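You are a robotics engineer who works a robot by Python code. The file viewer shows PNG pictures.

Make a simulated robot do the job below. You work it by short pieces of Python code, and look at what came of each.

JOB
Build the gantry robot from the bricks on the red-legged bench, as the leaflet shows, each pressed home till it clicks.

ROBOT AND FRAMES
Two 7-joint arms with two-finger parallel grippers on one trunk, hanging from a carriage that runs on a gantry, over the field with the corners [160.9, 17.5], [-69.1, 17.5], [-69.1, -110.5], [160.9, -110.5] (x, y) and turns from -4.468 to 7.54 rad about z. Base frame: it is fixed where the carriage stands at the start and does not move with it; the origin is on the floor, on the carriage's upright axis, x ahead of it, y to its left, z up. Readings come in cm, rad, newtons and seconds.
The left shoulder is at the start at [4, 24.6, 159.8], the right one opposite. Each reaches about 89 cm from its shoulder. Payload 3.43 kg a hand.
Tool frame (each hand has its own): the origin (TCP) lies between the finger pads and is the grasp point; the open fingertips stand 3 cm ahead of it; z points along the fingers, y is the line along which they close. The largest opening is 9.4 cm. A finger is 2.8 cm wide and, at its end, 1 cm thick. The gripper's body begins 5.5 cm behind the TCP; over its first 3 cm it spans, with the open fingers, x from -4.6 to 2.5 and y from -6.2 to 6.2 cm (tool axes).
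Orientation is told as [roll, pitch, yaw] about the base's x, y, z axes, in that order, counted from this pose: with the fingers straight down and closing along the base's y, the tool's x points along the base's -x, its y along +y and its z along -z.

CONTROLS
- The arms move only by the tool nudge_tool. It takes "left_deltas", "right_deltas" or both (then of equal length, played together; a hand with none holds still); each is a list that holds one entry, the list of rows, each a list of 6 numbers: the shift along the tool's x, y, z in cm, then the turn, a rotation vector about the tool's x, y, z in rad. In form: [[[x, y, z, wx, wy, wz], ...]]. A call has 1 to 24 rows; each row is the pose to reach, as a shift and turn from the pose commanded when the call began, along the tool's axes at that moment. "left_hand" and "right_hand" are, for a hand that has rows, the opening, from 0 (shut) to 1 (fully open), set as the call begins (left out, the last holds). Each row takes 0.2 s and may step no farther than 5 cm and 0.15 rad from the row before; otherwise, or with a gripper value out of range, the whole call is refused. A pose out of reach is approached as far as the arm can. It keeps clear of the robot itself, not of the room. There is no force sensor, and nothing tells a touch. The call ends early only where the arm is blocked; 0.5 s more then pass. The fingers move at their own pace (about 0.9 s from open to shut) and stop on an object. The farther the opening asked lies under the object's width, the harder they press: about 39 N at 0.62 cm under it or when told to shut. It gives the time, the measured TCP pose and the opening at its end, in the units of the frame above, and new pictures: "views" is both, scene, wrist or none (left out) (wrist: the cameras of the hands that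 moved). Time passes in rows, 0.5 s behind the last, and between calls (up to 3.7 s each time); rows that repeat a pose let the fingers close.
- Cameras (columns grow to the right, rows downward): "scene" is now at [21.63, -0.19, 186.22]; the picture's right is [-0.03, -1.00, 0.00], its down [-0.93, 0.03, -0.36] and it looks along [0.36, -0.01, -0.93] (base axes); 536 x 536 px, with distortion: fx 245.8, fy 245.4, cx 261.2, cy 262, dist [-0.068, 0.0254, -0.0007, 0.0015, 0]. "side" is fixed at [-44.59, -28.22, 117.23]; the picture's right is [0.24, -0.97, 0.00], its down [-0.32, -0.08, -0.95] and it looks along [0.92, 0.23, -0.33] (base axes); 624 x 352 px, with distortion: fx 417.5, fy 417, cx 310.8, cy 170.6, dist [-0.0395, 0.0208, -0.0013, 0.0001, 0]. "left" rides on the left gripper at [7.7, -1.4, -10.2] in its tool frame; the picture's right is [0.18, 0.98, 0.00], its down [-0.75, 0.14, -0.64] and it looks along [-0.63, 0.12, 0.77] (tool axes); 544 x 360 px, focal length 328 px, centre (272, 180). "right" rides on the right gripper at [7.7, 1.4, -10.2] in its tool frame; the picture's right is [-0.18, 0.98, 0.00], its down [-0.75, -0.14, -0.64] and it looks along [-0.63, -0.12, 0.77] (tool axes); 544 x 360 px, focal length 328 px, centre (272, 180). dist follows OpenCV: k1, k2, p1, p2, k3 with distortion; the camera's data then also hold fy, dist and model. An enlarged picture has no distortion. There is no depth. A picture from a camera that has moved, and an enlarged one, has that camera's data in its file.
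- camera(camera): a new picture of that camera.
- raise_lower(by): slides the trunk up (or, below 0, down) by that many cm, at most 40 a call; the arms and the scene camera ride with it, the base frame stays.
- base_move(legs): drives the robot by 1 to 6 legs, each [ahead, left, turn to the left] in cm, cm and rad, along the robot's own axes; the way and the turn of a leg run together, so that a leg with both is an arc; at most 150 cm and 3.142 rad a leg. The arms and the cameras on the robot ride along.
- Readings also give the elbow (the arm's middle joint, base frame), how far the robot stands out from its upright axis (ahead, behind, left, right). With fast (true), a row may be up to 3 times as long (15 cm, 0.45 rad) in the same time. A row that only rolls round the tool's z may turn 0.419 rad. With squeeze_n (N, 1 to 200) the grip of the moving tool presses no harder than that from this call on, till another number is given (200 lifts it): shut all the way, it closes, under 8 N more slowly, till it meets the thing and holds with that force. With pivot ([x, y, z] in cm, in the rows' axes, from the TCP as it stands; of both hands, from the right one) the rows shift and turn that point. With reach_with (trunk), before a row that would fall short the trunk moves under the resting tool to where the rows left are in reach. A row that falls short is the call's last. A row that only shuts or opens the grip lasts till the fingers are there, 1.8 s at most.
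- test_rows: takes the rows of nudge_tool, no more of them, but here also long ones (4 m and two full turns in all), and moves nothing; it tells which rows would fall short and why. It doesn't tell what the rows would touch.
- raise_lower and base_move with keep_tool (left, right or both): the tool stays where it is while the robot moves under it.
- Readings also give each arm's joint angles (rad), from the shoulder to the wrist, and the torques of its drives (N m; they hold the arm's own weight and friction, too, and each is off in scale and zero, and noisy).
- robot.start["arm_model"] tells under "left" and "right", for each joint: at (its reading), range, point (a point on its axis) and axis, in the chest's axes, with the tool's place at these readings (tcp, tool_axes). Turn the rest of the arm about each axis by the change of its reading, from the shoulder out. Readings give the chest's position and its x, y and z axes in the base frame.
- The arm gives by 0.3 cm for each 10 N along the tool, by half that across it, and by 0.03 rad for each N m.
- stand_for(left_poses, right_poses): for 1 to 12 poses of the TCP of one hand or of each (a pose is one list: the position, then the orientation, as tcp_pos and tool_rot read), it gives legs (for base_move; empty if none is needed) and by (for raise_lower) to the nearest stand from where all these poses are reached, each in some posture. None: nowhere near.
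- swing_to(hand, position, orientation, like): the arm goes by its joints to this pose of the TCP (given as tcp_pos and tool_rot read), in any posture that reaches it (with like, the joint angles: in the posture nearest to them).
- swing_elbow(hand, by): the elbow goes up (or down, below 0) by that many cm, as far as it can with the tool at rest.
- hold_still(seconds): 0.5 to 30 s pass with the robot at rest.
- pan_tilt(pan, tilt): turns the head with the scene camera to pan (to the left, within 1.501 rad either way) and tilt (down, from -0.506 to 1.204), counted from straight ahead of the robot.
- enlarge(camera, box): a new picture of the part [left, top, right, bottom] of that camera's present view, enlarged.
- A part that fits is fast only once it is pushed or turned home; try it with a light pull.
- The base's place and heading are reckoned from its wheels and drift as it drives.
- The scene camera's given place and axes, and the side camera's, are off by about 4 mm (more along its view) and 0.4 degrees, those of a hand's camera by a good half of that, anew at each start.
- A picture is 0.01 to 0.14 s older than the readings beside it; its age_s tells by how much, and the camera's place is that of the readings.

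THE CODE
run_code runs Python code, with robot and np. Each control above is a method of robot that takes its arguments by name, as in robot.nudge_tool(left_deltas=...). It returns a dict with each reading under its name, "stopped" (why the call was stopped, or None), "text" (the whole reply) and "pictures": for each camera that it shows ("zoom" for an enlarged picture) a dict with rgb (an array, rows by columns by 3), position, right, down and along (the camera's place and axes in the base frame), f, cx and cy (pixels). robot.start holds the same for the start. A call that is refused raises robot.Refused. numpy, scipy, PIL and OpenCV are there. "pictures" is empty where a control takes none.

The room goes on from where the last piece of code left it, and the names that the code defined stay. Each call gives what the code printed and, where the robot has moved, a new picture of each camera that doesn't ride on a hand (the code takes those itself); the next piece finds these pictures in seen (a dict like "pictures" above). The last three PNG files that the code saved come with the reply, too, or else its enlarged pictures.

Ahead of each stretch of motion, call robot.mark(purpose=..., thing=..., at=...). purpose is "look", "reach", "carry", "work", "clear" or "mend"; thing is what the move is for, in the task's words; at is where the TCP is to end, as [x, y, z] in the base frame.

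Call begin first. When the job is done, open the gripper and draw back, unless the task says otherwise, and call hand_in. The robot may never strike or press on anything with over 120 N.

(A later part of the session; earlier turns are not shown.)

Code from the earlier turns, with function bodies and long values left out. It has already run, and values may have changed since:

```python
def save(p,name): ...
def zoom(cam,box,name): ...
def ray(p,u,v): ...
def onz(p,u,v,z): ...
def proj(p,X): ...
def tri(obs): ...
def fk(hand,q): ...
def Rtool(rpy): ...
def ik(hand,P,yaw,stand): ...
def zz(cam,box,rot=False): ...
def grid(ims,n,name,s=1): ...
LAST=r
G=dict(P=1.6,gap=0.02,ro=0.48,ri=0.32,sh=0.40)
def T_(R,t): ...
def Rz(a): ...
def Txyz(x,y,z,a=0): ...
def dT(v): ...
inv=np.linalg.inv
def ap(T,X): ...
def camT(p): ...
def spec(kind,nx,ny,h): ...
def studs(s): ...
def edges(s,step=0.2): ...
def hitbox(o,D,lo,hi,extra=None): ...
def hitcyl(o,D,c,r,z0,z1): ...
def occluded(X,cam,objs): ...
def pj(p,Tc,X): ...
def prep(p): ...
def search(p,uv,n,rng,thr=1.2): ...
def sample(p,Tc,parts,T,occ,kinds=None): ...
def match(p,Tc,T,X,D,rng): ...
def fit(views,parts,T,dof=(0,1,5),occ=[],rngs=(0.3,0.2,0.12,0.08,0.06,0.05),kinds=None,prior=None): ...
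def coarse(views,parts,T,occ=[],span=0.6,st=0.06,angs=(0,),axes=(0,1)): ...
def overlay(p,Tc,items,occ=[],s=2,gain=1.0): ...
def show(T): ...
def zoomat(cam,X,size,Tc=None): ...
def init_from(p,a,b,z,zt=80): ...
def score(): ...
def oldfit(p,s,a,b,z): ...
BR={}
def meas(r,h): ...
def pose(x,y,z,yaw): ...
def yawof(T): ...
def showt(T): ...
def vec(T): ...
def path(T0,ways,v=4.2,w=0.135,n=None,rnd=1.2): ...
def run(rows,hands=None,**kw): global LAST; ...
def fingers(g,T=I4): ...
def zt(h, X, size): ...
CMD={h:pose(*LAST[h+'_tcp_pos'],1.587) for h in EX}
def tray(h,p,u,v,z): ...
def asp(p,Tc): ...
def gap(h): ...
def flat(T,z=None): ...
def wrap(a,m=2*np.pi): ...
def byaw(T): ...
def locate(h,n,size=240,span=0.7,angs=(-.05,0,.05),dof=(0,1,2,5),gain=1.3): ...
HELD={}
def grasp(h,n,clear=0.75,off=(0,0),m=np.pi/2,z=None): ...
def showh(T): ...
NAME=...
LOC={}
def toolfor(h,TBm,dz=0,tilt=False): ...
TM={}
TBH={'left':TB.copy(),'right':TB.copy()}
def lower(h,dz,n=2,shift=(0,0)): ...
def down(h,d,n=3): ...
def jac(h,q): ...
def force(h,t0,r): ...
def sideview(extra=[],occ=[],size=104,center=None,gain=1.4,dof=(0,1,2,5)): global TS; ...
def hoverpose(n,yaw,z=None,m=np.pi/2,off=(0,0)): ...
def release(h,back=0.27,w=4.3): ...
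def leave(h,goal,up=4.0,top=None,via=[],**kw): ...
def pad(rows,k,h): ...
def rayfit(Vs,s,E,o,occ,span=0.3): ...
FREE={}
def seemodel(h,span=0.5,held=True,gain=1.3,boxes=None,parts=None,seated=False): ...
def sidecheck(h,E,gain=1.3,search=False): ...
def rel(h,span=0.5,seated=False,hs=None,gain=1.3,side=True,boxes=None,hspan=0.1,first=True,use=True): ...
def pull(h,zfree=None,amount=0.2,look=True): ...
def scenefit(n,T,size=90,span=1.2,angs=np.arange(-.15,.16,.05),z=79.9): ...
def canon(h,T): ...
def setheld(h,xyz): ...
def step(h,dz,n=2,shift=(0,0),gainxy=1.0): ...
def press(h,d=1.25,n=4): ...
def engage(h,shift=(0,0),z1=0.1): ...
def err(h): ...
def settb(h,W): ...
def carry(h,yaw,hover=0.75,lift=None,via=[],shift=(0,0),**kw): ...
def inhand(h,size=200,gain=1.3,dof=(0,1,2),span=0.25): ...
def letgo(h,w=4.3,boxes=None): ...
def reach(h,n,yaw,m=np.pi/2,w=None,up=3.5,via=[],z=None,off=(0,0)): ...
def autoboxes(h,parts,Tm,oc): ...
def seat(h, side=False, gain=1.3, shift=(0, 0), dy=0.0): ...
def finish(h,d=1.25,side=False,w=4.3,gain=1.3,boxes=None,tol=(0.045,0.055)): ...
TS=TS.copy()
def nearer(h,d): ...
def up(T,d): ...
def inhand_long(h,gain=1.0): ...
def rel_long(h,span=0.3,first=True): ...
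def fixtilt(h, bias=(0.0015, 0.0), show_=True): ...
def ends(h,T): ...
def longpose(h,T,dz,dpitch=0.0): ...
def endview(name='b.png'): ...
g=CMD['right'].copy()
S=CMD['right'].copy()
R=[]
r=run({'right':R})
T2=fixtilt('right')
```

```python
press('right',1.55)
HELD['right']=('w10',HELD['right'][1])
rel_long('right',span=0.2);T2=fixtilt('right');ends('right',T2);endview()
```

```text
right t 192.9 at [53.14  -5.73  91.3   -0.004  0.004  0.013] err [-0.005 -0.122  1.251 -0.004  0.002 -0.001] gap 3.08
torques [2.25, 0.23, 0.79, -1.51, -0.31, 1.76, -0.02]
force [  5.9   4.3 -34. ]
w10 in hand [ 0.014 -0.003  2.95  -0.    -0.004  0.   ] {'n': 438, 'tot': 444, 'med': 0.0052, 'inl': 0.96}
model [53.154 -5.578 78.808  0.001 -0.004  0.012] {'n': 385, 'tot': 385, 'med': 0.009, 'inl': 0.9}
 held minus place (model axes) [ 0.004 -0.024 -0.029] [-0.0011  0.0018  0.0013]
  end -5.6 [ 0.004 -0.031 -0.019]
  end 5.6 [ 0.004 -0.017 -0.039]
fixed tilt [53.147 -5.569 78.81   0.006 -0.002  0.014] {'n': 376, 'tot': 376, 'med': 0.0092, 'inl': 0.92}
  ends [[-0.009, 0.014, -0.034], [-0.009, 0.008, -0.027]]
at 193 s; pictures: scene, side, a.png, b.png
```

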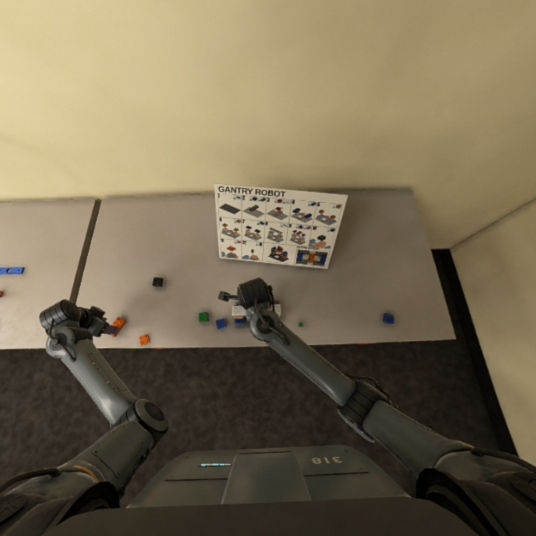

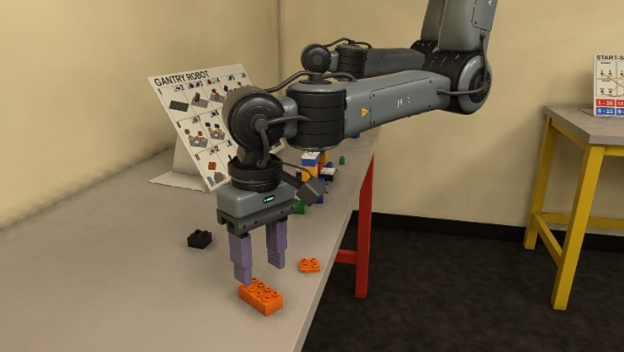

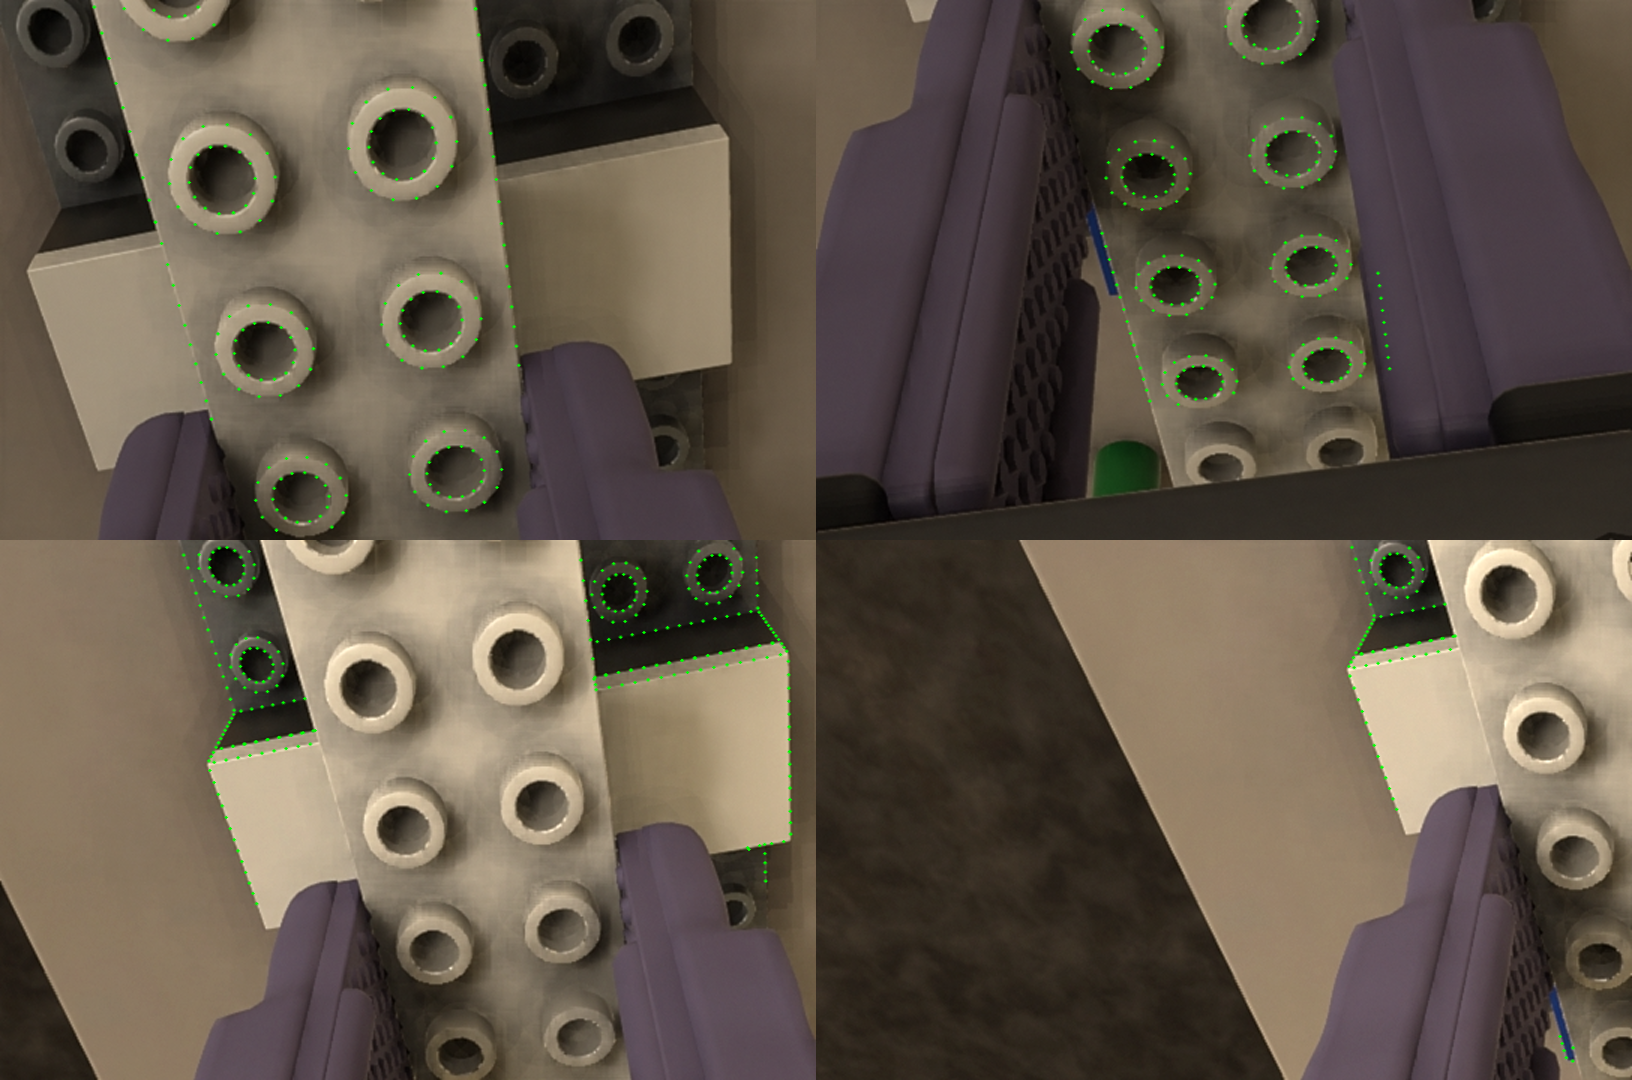

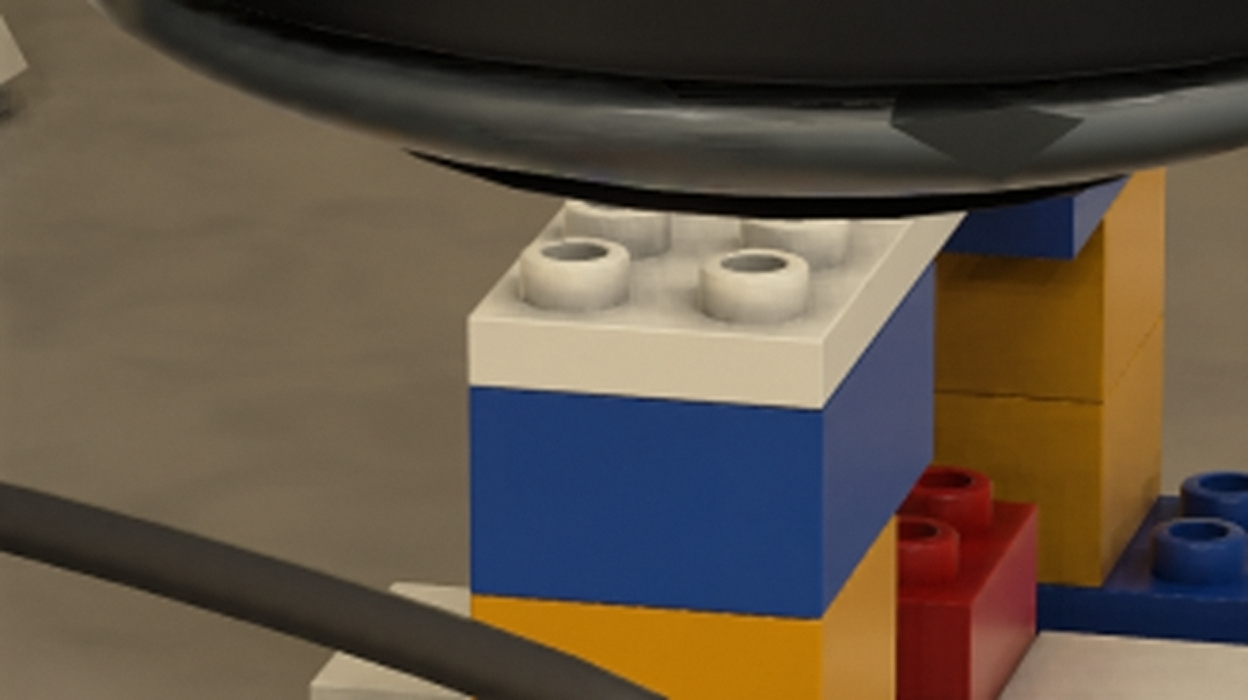

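```python
TM['right']=T2;TBH['right']=Txyz(53.14,-5.58,80.2,0.013)
h='right';n='w10';W=CMD[h]@TM[h];HELD[h]=(n,TM[h]@LOC[n]);before=TM[h].copy()
down(h,-(80.2-W[2,3]+0.2),n=2);seemodel(h,span=0.1,seated=True);T2=fixtilt(h);o=ends(h,T2);print('model z',(CMD[h]@T2)[2,3])
assert abs(o[:,2]).max()<0.06
W=CMD[h]@T2;release(h,back=max(0,W[2,3]-80.2));settb(h,W)
print(show(BR['s2']))
reach('right','s2',1.2,m=2*np.pi,w=4.7,up=3.0)
i1=locate('right','s2',size=200);i2=locate('left','o24',size=260,span=0.1,gain=1.1)
grasp('left','o24',clear=0.8)
i3=inhand('left',size=260,gain=1.1);grid([i1,i2,i3],2,'b.png')
```

```text
right t 193.8 at [53.21  -5.88  91.68  -0.001  0.001  0.014] err [ 0.065 -0.272  0.041 -0.001 -0.001  0.   ] gap 3.08
torques [11.05, -7.47, 1.62, 9.5, -0.16, 0.02, 0.03]
model [53.15  -5.565 80.401  0.01  -0.004  0.015] {'n': 375, 'tot': 377, 'med': 0.0089, 'inl': 0.92}
 held minus place (model axes) [ 0.016  0.023 -0.001] [-0.0033  0.0022 -0.0015]
fixed tilt [53.139 -5.574 80.397  0.004  0.     0.013] {'n': 385, 'tot': 385, 'med': 0.009, 'inl': 0.89}
  ends [[-0.009, -0.019, -0.008], [-0.009, -0.013, 0.015]]
model z 80.39666985214322
right t 194.3 at [53.06  -5.78  91.35  -0.001  0.001  0.014] err [-0.085 -0.172 -0.092 -0.001 -0.001  0.   ] gap 3.08
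right t 195.1 at [53.06  -5.8   91.35  -0.001  0.003  0.014] err [-0.085 -0.192 -0.092 -0.001  0.001  0.   ] gap 4.26
[100.203  -8.684  79.9     0.      0.      1.204]
to [100.203  -8.684  88.02    0.      0.      1.204]
right t 198.7 at [100.07   -8.87   88.      0.     -0.001   1.205] err [-0.133 -0.186 -0.02   0.001 -0.     0.001] gap 4.68
s2 found [100.226  -8.594  80.108   0.      0.      1.206] {'n': 150, 'tot': 171, 'med': 0.0107, 'inl': 0.82} shift [0.02 0.09 0.21]
o24 found [ 2.274 -9.508 80.034  0.     0.    -2.12 ] {'n': 387, 'tot': 389, 'med': 0.0053, 'inl': 0.99} shift [ 0.05  0.   -0.  ]
left t 199.8 at [ 2.32  -9.55  83.97  -0.002  0.     1.022] err [ 0.05  -0.028  0.07  -0.001 -0.002  0.001] gap 4.75
left t 200.8 at [ 2.31  -9.56  83.98  -0.002  0.     1.022] err [ 0.04  -0.038  0.08  -0.001 -0.002  0.001] gap 3.03
o24 in hand [ 0.013 -0.01   3.899] {'n': 307, 'tot': 315, 'med': 0.0055, 'inl': 0.94} | free fit [ 0.015 -0.007  3.899 -0.     0.001 -0.001]
at 201 s; pictures: scene, side, b.png
```

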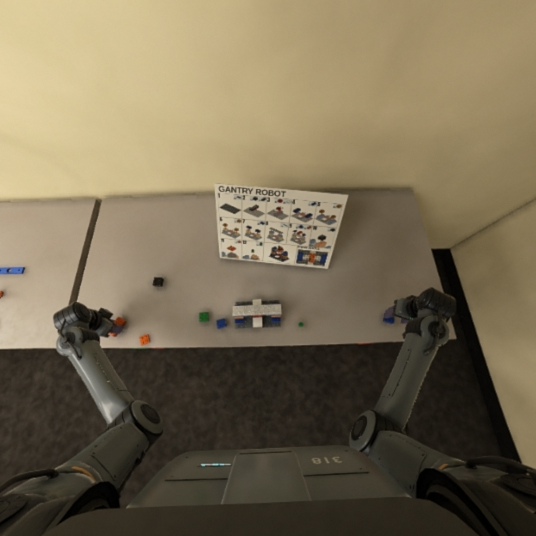

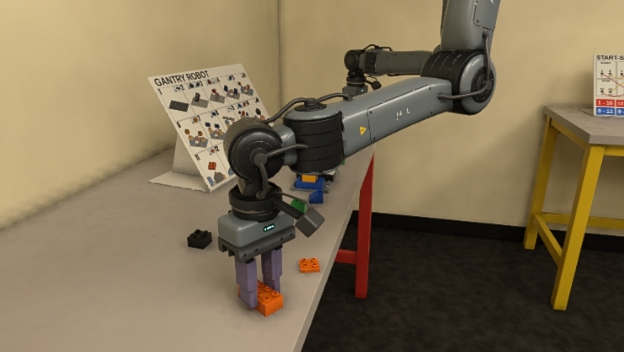

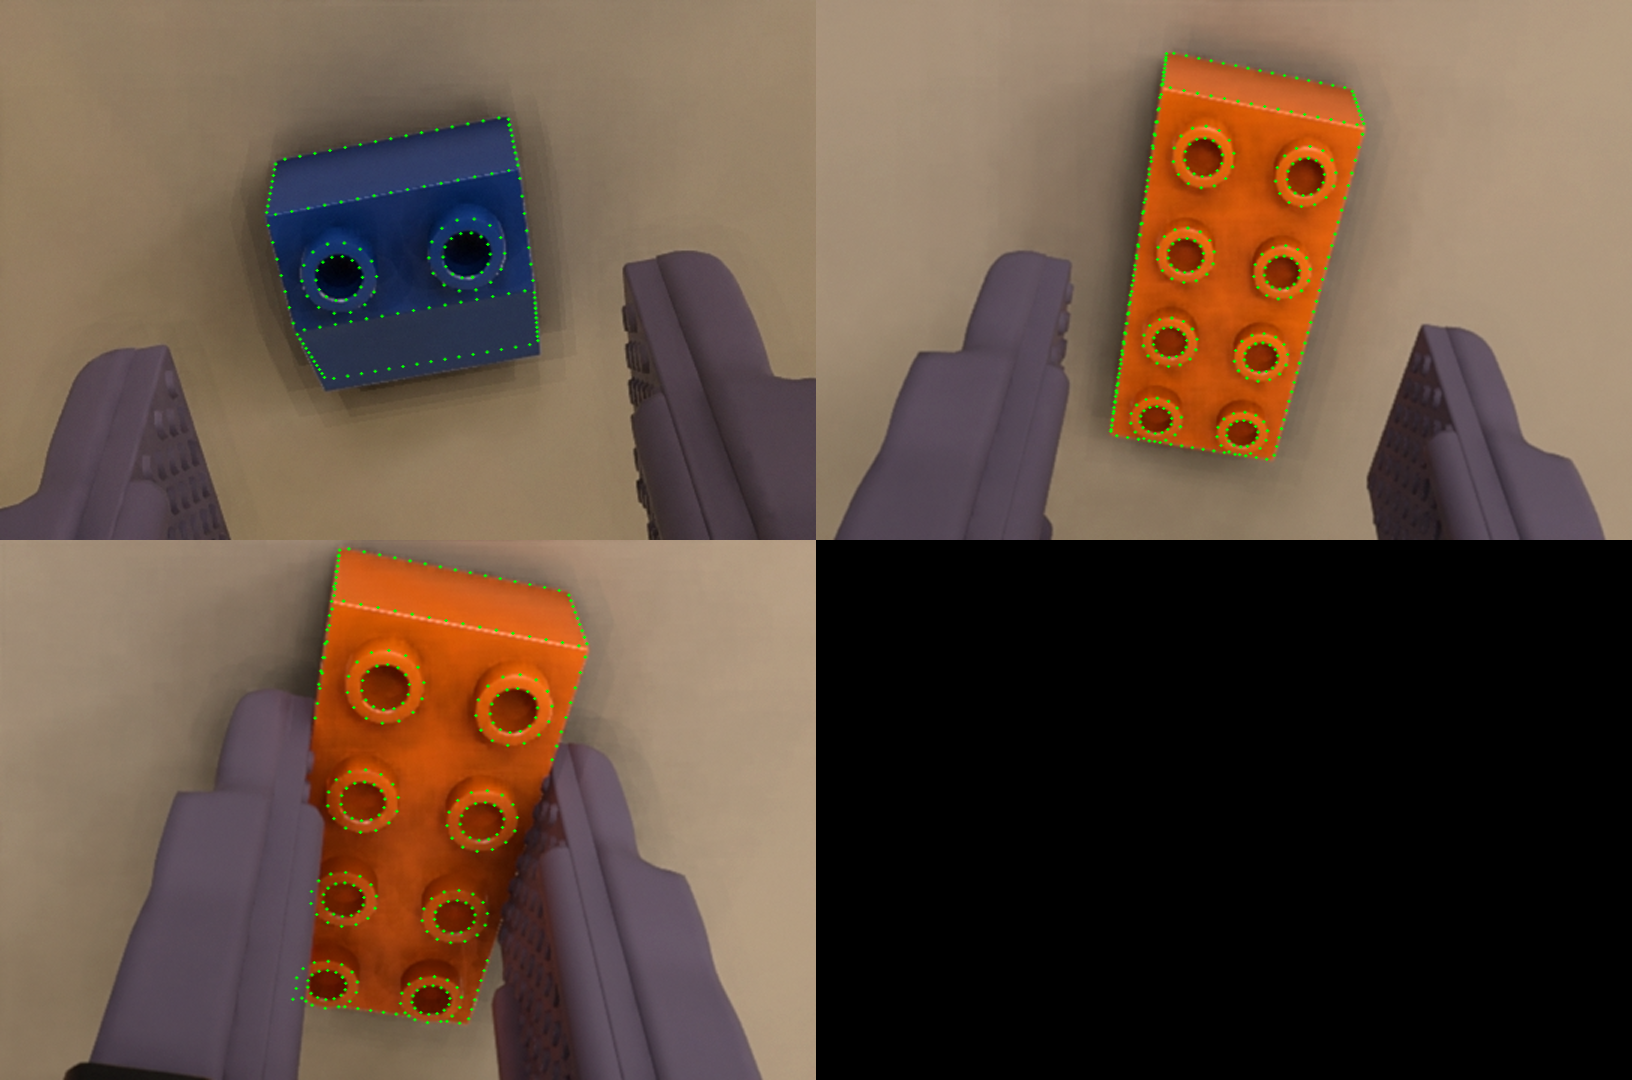

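```python
for lip in (0.55,0.6,0.64,0.7):
    G['lip']=lip;locate('right','s2',size=200,span=0.05,angs=(0,))
G['lip']=0.64
TBH['left']=Txyz(53.12,-5.72,80.08,0.011)
carry('left',np.pi/2,hover=1.15,lift=96.0,via=[pose(33,-7,95.6,1.38)])
TS[:3,3]=[53.75,-4.9,79.6]
E=rel('left',span=0.3,side=True,use=False,gain=1.1)
nearer('left',0.04)
seat('left',side=True,gain=1.1)
```

```text
s2 found [100.289  -8.597  80.126   0.      0.      1.206] {'n': 154, 'tot': 169, 'med': 0.0112, 'inl': 0.84} shift [ 0.06 -0.    0.02]
s2 found [100.291  -8.596  80.119   0.      0.      1.204] {'n': 157, 'tot': 169, 'med': 0.0102, 'inl': 0.83} shift [-0.   -0.    0.01]
s2 found [100.289  -8.596  80.126   0.      0.      1.205] {'n': 163, 'tot': 169, 'med': 0.0103, 'inl': 0.86} shift [-0.   -0.    0.02]
s2 found [100.288  -8.594  80.123   0.      0.      1.206] {'n': 166, 'tot': 167, 'med': 0.0106, 'inl': 0.93} shift [-0.   -0.    0.01]
left t 207.1 at [53.08  -5.63  94.01   0.002 -0.004  1.581] err [-0.03   0.077 -0.079  0.004  0.002 -0.004] gap 3.03
o24 in hand [ 0.007 -0.008  3.887] {'n': 306, 'tot': 315, 'med': 0.0058, 'inl': 0.92} | free fit [ 0.018 -0.014  3.878  0.002  0.003  0.001]
model [53.256 -6.01  80.035 -0.014  0.     0.014] {'n': 2534, 'tot': 2615, 'med': 0.0116, 'inl': 0.78}
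 held minus place (model axes) [-0.139  0.16   1.21 ] [ 0.0136 -0.0005 -0.0028]
 side model [53.751 -5.02  79.642  0.     0.     0.016] {'n': 1807, 'tot': 1869, 'med': 0.0173, 'inl': 0.61}
 side view would shift by [ 0.007 -0.031  0.051] 219 [ 5.4  6.3  7.4  8.7 10.3 11.1  9.6  8.1  7.1  6.2  5.2  4.7  4.5]
 FINAL held minus place [-0.139  0.16   1.21 ] in hand [ 0.007 -0.008  3.887  0.    -0.     0.003]
step [ 0.136 -0.147 -0.672] 0.0028
left t 207.7 at [53.19  -5.93  93.32   0.004 -0.004  1.581] err [-0.056 -0.076 -0.096  0.004  0.004 -0.007] gap 3.03
force [-0.3 -0.3 -0.4]
model [53.258 -5.987 80.014 -0.015  0.     0.018] {'n': 2477, 'tot': 2544, 'med': 0.0115, 'inl': 0.77}
 held minus place (model axes) [-0.    -0.033  0.591] [ 0.0147 -0.0003 -0.0039]
 slip in the fingers [-0.003 -0.001  0.   ] {'n': 307, 'tot': 315, 'med': 0.0079, 'inl': 0.92}
 FINAL held minus place [-0.    -0.033  0.591] in hand [ 0.027 -0.013  3.852  0.    -0.     0.003]
engage [-0.     0.026 -0.491]
left t 208.3 at [53.23  -5.87  93.12   0.003 -0.001  1.589] err [-0.015 -0.042  0.195  0.001  0.003 -0.003] gap 3.03
force [ 2.2 -2.8 -9.7]
model [53.247 -5.978 79.792 -0.014  0.     0.018] {'n': 2381, 'tot': 2455, 'med': 0.0116, 'inl': 0.77}
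 held minus place (model axes) [ 0.01  -0.003  0.321] [ 0.0137 -0.0004 -0.0006]
 slip in the fingers [-0.002 -0.     0.   ] {'n': 306, 'tot': 315, 'med': 0.008, 'inl': 0.91}
 side model [53.751 -4.988 79.638  0.     0.     0.02 ] {'n': 1665, 'tot': 1730, 'med': 0.018, 'inl': 0.59}
 side view would shift by [ 0.001 -0.005  0.009] 217 [ 4.6  5.1  6.   7.1  8.6 10.2 11.  10.   8.5  7.3  6.8  6.   5.2]
 FINAL held minus place [ 0.01  -0.003  0.321] in hand [ 0.027 -0.013  3.852  0.    -0.     0.003]
at 208 s; pictures: scene, side, a.png
```

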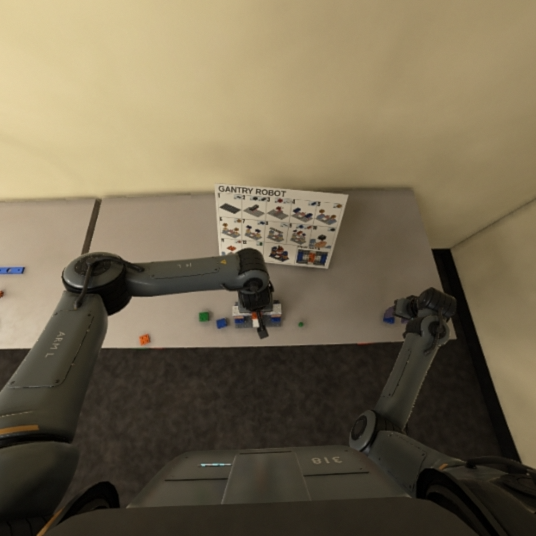

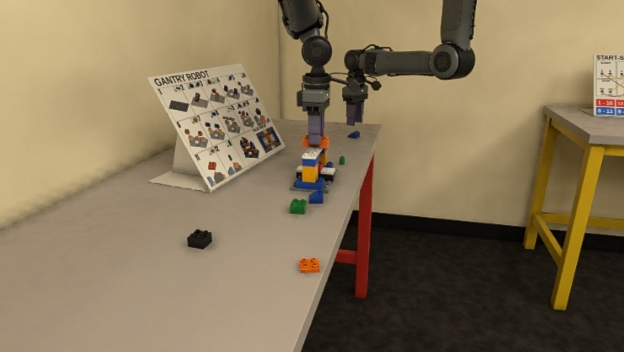

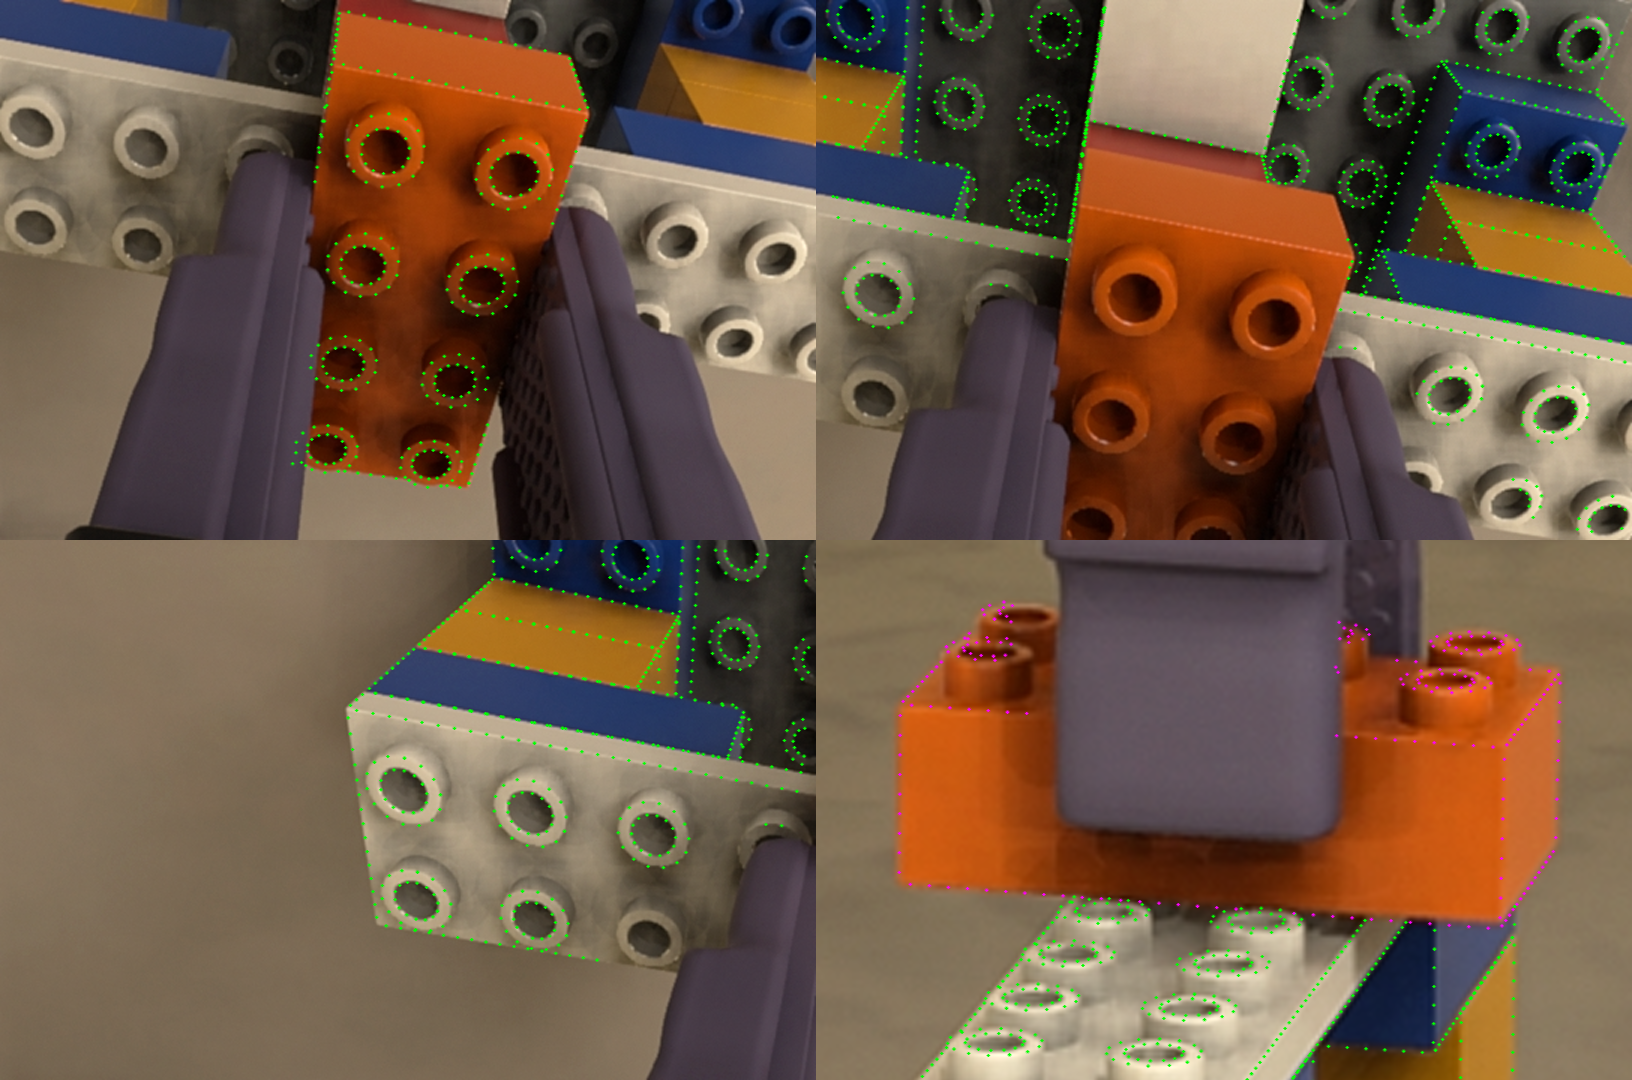

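```python
G['lip']=0.72
finish('left',d=1.2,gain=1.1,side=True)
print(LAST['left_joint angles'],LAST['left_elbow'],LAST['right_joint angles'],LAST['chest position'])
def test(h,rows):
    return robot.test_rows(**{h+'_deltas':[[[float(x) for x in vec(inv(CMD[h])@T)] for T in rows]]})['text']
BR['s1'][:3,3]+=[0,-0.1,0];print(show(BR['s1']))
g=hoverpose('s1',1.85,m=2*np.pi);S=CMD['left'].copy()
rows=path(S,[up(S,3.1),pose(42,-9.3,95.8,1.8),up(g,3),up(g,0.9)])+[up(g,0.25),g]
print(len(rows),test('left',rows+[up(g,-4.5),pose(40.3,-9,95,2.4),pose(46.8,-5.9,95.5,3.15),pose(46.8,-5.9,91.5,3.15)]))
```

```text
left t 209.3 at [53.31  -5.67  92.88   0.004  0.001  1.589] err [ 0.065  0.158  1.155 -0.001  0.004 -0.003] gap 3.03
torques [10.47, -0.42, 0.89, -2.82, 2.3, -1.0, -0.01]
force [  8.2  -8.1 -36.7]
model [53.248 -5.963 78.905 -0.012 -0.     0.019] {'n': 2401, 'tot': 2460, 'med': 0.0118, 'inl': 0.78}
 held minus place (model axes) [ 0.014 -0.     0.008] [ 0.0121  0.     -0.0015]
 slip in the fingers [-0.003  0.002  0.   ] {'n': 308, 'tot': 315, 'med': 0.0081, 'inl': 0.91}
 side model [53.751 -4.983 79.635  0.     0.     0.02 ] {'n': 1651, 'tot': 1716, 'med': 0.0183, 'inl': 0.59}
 side view would shift by [ 0.001 -0.005  0.009] 209 [ 4.9  5.3  6.1  7.1  8.4  9.9 10.8  9.6  8.3  7.1  6.5  5.8  5.3]
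 FINAL held minus place [ 0.014 -0.     0.008] in hand [ 0.027 -0.013  3.852  0.    -0.     0.003]
DROP 0.313
left t 210.0 at [53.35  -5.68  92.89   0.004 -0.002  1.591] err [ 0.105  0.148 -0.144  0.002  0.004 -0.001] gap 3.03
torques [18.26, -1.56, 6.79, 2.51, 0.1, 0.22, -0.01]
model [53.258 -5.966 80.209 -0.013 -0.001  0.019] {'n': 2404, 'tot': 2453, 'med': 0.0119, 'inl': 0.78}
 held minus place (model axes) [-0.003 -0.002  0.005] [0.0006 0.0008 0.0005]
PULL: model moved in the hand by [ 0.01  -0.003 -0.005 -0.001 -0.001 -0.001]
left t 210.4 at [53.33  -5.67  92.89   0.004 -0.002  1.591] err [ 0.085  0.158  0.051  0.002  0.004 -0.001] gap 3.03
left t 211.4 at [53.16  -5.71  92.89   0.004 -0.002  1.591] err [-0.085  0.118  0.051  0.002  0.004 -0.001] gap 4.36
[1.14, 0.209, -1.798, 1.606, -1.267, -0.435, 2.955] [26.13, -7.68, 128.15] [-0.105, -0.087, 0.665, 1.745, -0.106, -1.606, -0.178] [55.42, -41.43, 142.69]
[40.299 -8.946 79.9    0.     0.     1.849]
9 left hand would fall short: row 3, 4, 11, 12, 13 (row 3: joint 5, 7 at its end (1 is at the shoulder); short by 3.0 cm and 0.052 rad; another posture of the arm reaches the last pose; with reach_with the robot looks for a place from which the rows are in reach)
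at 211 s; pictures: scene, side, a.png
```

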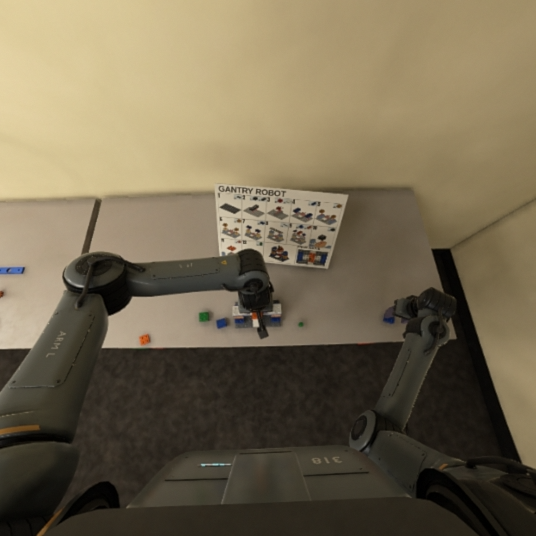

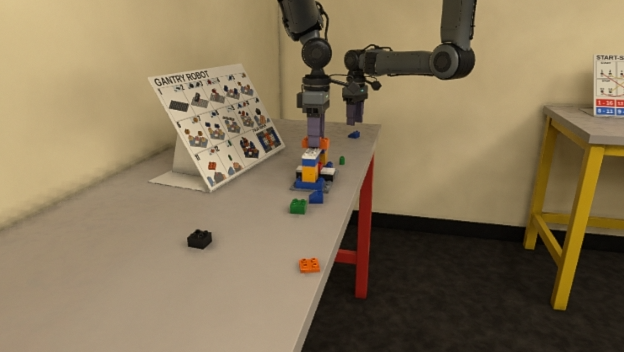

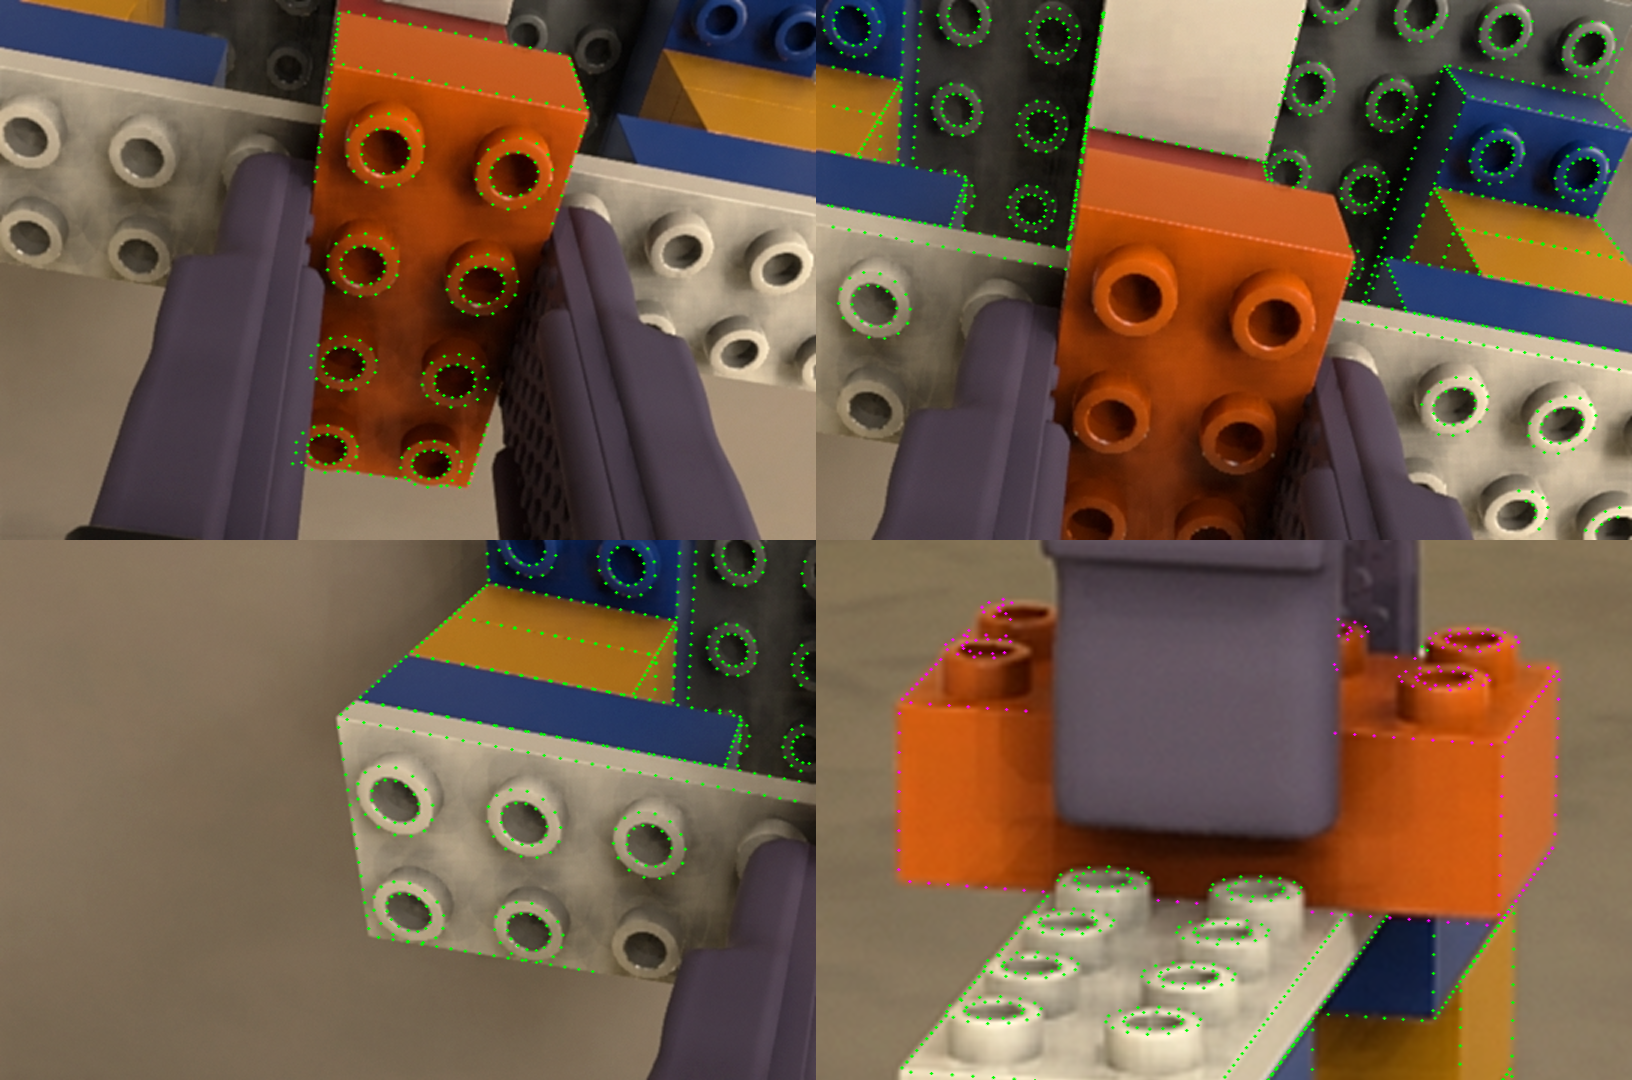

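```python
for st in [(55.4,-41.4,142.7),(55.4,-41.4,149.7),(55.4,-41.4,151.7)]:
    print(st)
    for h,P,yw in [('left',(15.5,6.8,83.7),1.57),('left',(40.3,-9,95),2.4),('left',(46.8,-5.9,95.5),3.15),('left',(38,-2,98),1.57),('left',(38,-9,99),1.57),('left',(53,-6,99),1.57),('right',(53,-6,100.5),1.57),('right',(66,-9,100),1.57),('right',(60,-6,95.5),0)]:
        print('  ',h,P,*ik(h,P,yw,st))
```

```text
(55.4, -41.4, 142.7)
   left (15.5, 6.8, 83.7) [ 0.24  0.07  0.32  1.19  0.07 -1.44 -0.4 ] 0.0
   left (40.3, -9, 95) [-0.26  0.08 -0.3   2.06 -0.02 -1.79  1.16] 0.0
   left (46.8, -5.9, 95.5) [-0.1   0.03 -0.44  1.92 -0.06 -1.82  2.08] 0.0
   left (38, -2, 98) [-0.06  0.02 -0.21  1.96  0.03 -1.89  0.19] 0.0
   left (38, -9, 99) [-0.26  0.06 -0.24  2.17 -0.01 -1.9   0.25] 0.0
   left (53, -6, 99) [-0.01 -0.03 -0.57  1.9  -0.1  -1.91  0.67] 0.0
   right (53, -6, 100.5) [ 0.04 -0.13 -0.62  1.83 -0.22 -1.95  0.83] 0.0
   right (66, -9, 100) [-0.2   0.01 -0.37  2.12 -0.18 -1.94  0.53] 0.0
   right (60, -6, 95.5) [-0.06 -0.02 -0.49  1.86 -0.19 -1.82  2.25] 0.0
(55.4, -41.4, 149.7)
   left (15.5, 6.8, 83.7) [ 0.32  0.13  0.3   0.85 -0.06 -1.19 -0.26] 0.0
   left (40.3, -9, 95) [-0.26  0.09 -0.31  1.87  0.01 -1.59  1.15] 0.0
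   left (46.8, -5.9, 95.5) [-0.11  0.05 -0.46  1.74 -0.03 -1.62  2.07] 0.0
   left (38, -2, 98) [-0.09  0.02 -0.21  1.79  0.04 -1.69  0.18] 0.0
   left (38, -9, 99) [-0.29  0.07 -0.24  2.    0.01 -1.7   0.24] 0.0
   left (53, -6, 99) [-0.03  0.   -0.59  1.74 -0.08 -1.72  0.67] 0.0
   right (53, -6, 100.5) [ 0.03 -0.07 -0.64  1.68 -0.2  -1.75  0.85] 0.0
   right (66, -9, 100) [-0.22  0.06 -0.39  1.96 -0.16 -1.74  0.55] 0.0
   right (60, -6, 95.5) [-0.06  0.02 -0.53  1.68 -0.14 -1.62  2.24] 0.0
(55.4, -41.4, 151.7)
   left (15.5, 6.8, 83.7) [ 0.37  0.16  0.26  0.71 -0.11 -1.1  -0.21] 0.0
   left (40.3, -9, 95) [-0.26  0.09 -0.32  1.81  0.02 -1.54  1.14] 0.0
   left (46.8, -5.9, 95.5) [-0.1   0.05 -0.46  1.68 -0.01 -1.57  2.06] 0.0
   left (38, -2, 98) [-0.09  0.02 -0.21  1.73  0.04 -1.64  0.17] 0.0
   left (38, -9, 99) [-0.29  0.08 -0.24  1.94  0.02 -1.65  0.24] 0.0
   left (53, -6, 99) [-0.03  0.01 -0.6   1.69 -0.07 -1.66  0.66] 0.0
   right (53, -6, 100.5) [ 0.04 -0.06 -0.65  1.63 -0.19 -1.7   0.84] 0.0
   right (66, -9, 100) [-0.21  0.07 -0.4   1.91 -0.15 -1.69  0.55] 0.0
   right (60, -6, 95.5) [-0.05  0.03 -0.54  1.63 -0.12 -1.57  2.23] 0.0
at 211 s; pictures: none, as the robot has not moved
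```

```python
import inspect
import os,glob,re
os.chdir('/workdir/runs/start0') if os.path.isdir('/workdir/runs/start0') else None
print(os.getcwd())
src={}
for f in sorted(glob.glob('lib*.py'),key=lambda s:(len(s),s)):
    t=open(f).read()
    for m_ in re.finditer(r'^def (\w+)\(.*?(?=^\S|\Z)',t,flags=re.S|re.M):
        pass
    import ast
    tr=ast.parse(t)
    for nd in tr.body:
        if isinstance(nd,ast.FunctionDef): src[nd.name]=(f,ast.get_source_segment(t,nd))
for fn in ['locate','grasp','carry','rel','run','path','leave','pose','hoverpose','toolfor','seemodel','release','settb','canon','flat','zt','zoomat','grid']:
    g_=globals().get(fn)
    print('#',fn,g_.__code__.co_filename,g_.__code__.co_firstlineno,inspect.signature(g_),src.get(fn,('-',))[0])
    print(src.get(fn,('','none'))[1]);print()
```

```text
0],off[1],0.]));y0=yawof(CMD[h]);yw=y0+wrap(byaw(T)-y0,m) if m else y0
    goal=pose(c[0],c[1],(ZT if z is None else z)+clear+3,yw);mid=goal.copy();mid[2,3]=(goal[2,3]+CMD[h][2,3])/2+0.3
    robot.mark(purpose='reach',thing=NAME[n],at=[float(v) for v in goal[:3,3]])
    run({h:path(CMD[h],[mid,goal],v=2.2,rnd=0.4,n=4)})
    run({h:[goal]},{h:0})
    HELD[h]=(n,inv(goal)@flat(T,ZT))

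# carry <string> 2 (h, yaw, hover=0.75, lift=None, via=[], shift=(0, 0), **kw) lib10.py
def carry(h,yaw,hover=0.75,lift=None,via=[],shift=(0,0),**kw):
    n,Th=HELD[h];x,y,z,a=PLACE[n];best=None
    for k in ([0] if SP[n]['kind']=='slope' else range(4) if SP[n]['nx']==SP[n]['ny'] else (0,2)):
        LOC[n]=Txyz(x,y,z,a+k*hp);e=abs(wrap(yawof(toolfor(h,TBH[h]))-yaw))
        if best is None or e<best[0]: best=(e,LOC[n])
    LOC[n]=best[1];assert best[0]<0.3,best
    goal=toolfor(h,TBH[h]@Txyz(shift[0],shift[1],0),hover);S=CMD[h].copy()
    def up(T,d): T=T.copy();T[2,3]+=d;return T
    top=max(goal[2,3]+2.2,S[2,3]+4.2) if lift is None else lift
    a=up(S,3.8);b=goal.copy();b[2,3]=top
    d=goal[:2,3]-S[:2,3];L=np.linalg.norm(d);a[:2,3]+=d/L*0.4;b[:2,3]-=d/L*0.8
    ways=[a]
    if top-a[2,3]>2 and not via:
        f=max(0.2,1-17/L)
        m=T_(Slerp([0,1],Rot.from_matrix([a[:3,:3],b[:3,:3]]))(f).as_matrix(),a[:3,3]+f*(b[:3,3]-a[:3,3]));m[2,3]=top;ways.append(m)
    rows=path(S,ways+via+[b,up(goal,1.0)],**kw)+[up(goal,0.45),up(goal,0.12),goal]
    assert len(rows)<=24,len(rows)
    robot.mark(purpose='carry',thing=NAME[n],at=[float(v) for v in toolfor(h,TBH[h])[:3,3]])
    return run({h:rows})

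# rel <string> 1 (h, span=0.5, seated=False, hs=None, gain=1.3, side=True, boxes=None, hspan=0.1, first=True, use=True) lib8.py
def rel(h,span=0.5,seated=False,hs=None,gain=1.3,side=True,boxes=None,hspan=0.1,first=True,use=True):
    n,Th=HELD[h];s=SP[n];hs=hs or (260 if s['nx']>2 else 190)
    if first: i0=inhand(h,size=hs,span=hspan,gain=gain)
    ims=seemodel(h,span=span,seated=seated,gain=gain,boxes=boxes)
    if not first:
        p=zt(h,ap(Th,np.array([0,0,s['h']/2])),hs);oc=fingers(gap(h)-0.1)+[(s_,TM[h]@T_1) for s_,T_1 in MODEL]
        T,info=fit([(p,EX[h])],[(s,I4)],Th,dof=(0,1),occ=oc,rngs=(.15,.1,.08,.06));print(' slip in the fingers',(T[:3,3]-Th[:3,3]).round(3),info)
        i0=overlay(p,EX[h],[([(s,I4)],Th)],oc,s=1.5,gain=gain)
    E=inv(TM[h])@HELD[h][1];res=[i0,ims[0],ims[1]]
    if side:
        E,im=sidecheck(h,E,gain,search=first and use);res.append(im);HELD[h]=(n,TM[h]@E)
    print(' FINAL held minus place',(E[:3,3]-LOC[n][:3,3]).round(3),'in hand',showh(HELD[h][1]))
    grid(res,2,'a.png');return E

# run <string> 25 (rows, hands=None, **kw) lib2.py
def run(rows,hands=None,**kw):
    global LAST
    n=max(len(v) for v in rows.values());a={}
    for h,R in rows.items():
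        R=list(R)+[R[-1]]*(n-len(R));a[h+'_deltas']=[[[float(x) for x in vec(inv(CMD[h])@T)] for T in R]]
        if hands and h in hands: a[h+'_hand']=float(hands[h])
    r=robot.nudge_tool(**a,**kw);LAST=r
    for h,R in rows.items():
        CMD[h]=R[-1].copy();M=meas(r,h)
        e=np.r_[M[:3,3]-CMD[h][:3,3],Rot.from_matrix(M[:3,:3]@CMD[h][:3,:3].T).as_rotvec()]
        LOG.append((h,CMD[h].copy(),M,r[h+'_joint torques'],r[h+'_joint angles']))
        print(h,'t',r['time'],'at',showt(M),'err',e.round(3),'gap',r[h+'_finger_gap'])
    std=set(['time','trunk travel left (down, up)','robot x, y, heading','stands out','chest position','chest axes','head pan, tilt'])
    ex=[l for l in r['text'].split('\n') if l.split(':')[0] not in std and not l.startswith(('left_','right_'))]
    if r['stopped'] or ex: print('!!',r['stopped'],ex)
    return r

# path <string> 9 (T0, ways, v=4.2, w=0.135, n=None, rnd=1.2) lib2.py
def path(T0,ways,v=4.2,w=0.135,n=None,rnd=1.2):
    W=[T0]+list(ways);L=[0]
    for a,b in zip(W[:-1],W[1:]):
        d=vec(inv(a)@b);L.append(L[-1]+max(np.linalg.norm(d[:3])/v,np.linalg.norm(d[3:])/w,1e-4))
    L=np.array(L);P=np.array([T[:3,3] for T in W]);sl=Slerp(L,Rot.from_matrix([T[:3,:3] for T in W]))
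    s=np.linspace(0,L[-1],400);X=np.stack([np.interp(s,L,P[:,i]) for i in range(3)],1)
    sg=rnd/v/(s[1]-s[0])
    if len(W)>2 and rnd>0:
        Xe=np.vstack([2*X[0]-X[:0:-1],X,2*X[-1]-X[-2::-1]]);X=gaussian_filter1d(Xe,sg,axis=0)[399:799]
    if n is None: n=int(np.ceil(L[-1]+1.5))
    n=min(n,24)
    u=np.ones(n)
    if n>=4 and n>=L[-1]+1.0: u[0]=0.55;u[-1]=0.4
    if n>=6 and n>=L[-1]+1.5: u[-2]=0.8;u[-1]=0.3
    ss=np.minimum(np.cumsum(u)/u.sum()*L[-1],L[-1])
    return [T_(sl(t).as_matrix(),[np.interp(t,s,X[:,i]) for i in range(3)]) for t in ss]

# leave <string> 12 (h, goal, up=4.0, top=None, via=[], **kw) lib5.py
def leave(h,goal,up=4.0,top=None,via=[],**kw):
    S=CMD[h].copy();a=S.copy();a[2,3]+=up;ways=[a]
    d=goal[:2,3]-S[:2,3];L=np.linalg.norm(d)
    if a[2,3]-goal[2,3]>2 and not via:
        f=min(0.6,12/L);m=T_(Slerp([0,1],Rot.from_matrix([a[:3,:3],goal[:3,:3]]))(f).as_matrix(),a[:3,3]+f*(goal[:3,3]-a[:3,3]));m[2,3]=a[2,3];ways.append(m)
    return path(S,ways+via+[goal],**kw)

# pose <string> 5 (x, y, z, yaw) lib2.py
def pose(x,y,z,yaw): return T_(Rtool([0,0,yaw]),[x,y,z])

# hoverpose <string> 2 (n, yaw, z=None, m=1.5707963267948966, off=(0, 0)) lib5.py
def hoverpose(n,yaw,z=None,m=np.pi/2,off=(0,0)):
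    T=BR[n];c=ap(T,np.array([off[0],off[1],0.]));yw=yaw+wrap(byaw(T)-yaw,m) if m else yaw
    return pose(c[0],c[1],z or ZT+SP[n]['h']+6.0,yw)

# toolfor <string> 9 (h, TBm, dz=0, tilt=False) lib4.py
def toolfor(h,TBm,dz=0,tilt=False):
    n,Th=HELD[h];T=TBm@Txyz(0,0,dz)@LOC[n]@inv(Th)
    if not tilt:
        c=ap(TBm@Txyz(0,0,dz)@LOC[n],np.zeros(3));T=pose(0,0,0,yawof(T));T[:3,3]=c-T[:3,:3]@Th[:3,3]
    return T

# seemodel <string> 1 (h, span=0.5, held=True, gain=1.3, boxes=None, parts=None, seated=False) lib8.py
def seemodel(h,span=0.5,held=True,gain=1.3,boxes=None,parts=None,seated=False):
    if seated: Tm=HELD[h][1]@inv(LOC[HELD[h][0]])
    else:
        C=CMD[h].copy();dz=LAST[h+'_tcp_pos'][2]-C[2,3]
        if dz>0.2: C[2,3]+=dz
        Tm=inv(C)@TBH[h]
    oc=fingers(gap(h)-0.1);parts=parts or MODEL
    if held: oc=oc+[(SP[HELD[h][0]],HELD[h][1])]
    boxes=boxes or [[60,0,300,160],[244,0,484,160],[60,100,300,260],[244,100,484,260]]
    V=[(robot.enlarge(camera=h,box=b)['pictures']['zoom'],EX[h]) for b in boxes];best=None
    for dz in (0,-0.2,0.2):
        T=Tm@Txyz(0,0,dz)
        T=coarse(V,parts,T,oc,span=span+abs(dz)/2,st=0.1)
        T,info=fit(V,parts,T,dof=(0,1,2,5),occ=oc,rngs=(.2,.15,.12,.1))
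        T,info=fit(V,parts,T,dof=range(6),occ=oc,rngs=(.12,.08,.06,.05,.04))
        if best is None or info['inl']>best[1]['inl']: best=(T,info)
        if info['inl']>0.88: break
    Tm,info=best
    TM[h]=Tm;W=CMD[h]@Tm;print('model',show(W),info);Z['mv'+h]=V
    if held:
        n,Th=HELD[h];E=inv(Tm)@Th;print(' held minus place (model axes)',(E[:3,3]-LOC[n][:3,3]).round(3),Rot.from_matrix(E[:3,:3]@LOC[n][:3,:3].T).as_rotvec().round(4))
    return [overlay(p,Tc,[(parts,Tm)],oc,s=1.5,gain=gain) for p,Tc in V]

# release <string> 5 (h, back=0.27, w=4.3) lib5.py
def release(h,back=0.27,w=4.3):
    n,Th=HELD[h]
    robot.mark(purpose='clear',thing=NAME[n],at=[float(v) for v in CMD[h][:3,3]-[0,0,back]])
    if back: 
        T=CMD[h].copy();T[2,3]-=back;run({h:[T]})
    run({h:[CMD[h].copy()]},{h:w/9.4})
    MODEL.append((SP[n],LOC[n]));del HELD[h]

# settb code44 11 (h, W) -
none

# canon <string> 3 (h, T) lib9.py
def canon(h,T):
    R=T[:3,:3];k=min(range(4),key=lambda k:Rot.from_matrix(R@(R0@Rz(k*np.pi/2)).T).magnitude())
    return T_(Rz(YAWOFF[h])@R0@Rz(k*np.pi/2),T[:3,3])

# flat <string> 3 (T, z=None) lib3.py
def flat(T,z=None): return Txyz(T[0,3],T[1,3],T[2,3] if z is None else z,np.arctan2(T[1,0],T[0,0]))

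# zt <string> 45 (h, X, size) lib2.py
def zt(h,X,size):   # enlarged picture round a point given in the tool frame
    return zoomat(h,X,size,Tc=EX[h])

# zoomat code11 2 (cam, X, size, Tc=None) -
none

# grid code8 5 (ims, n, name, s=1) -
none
at 211 s; pictures: none, as the robot has not moved
```

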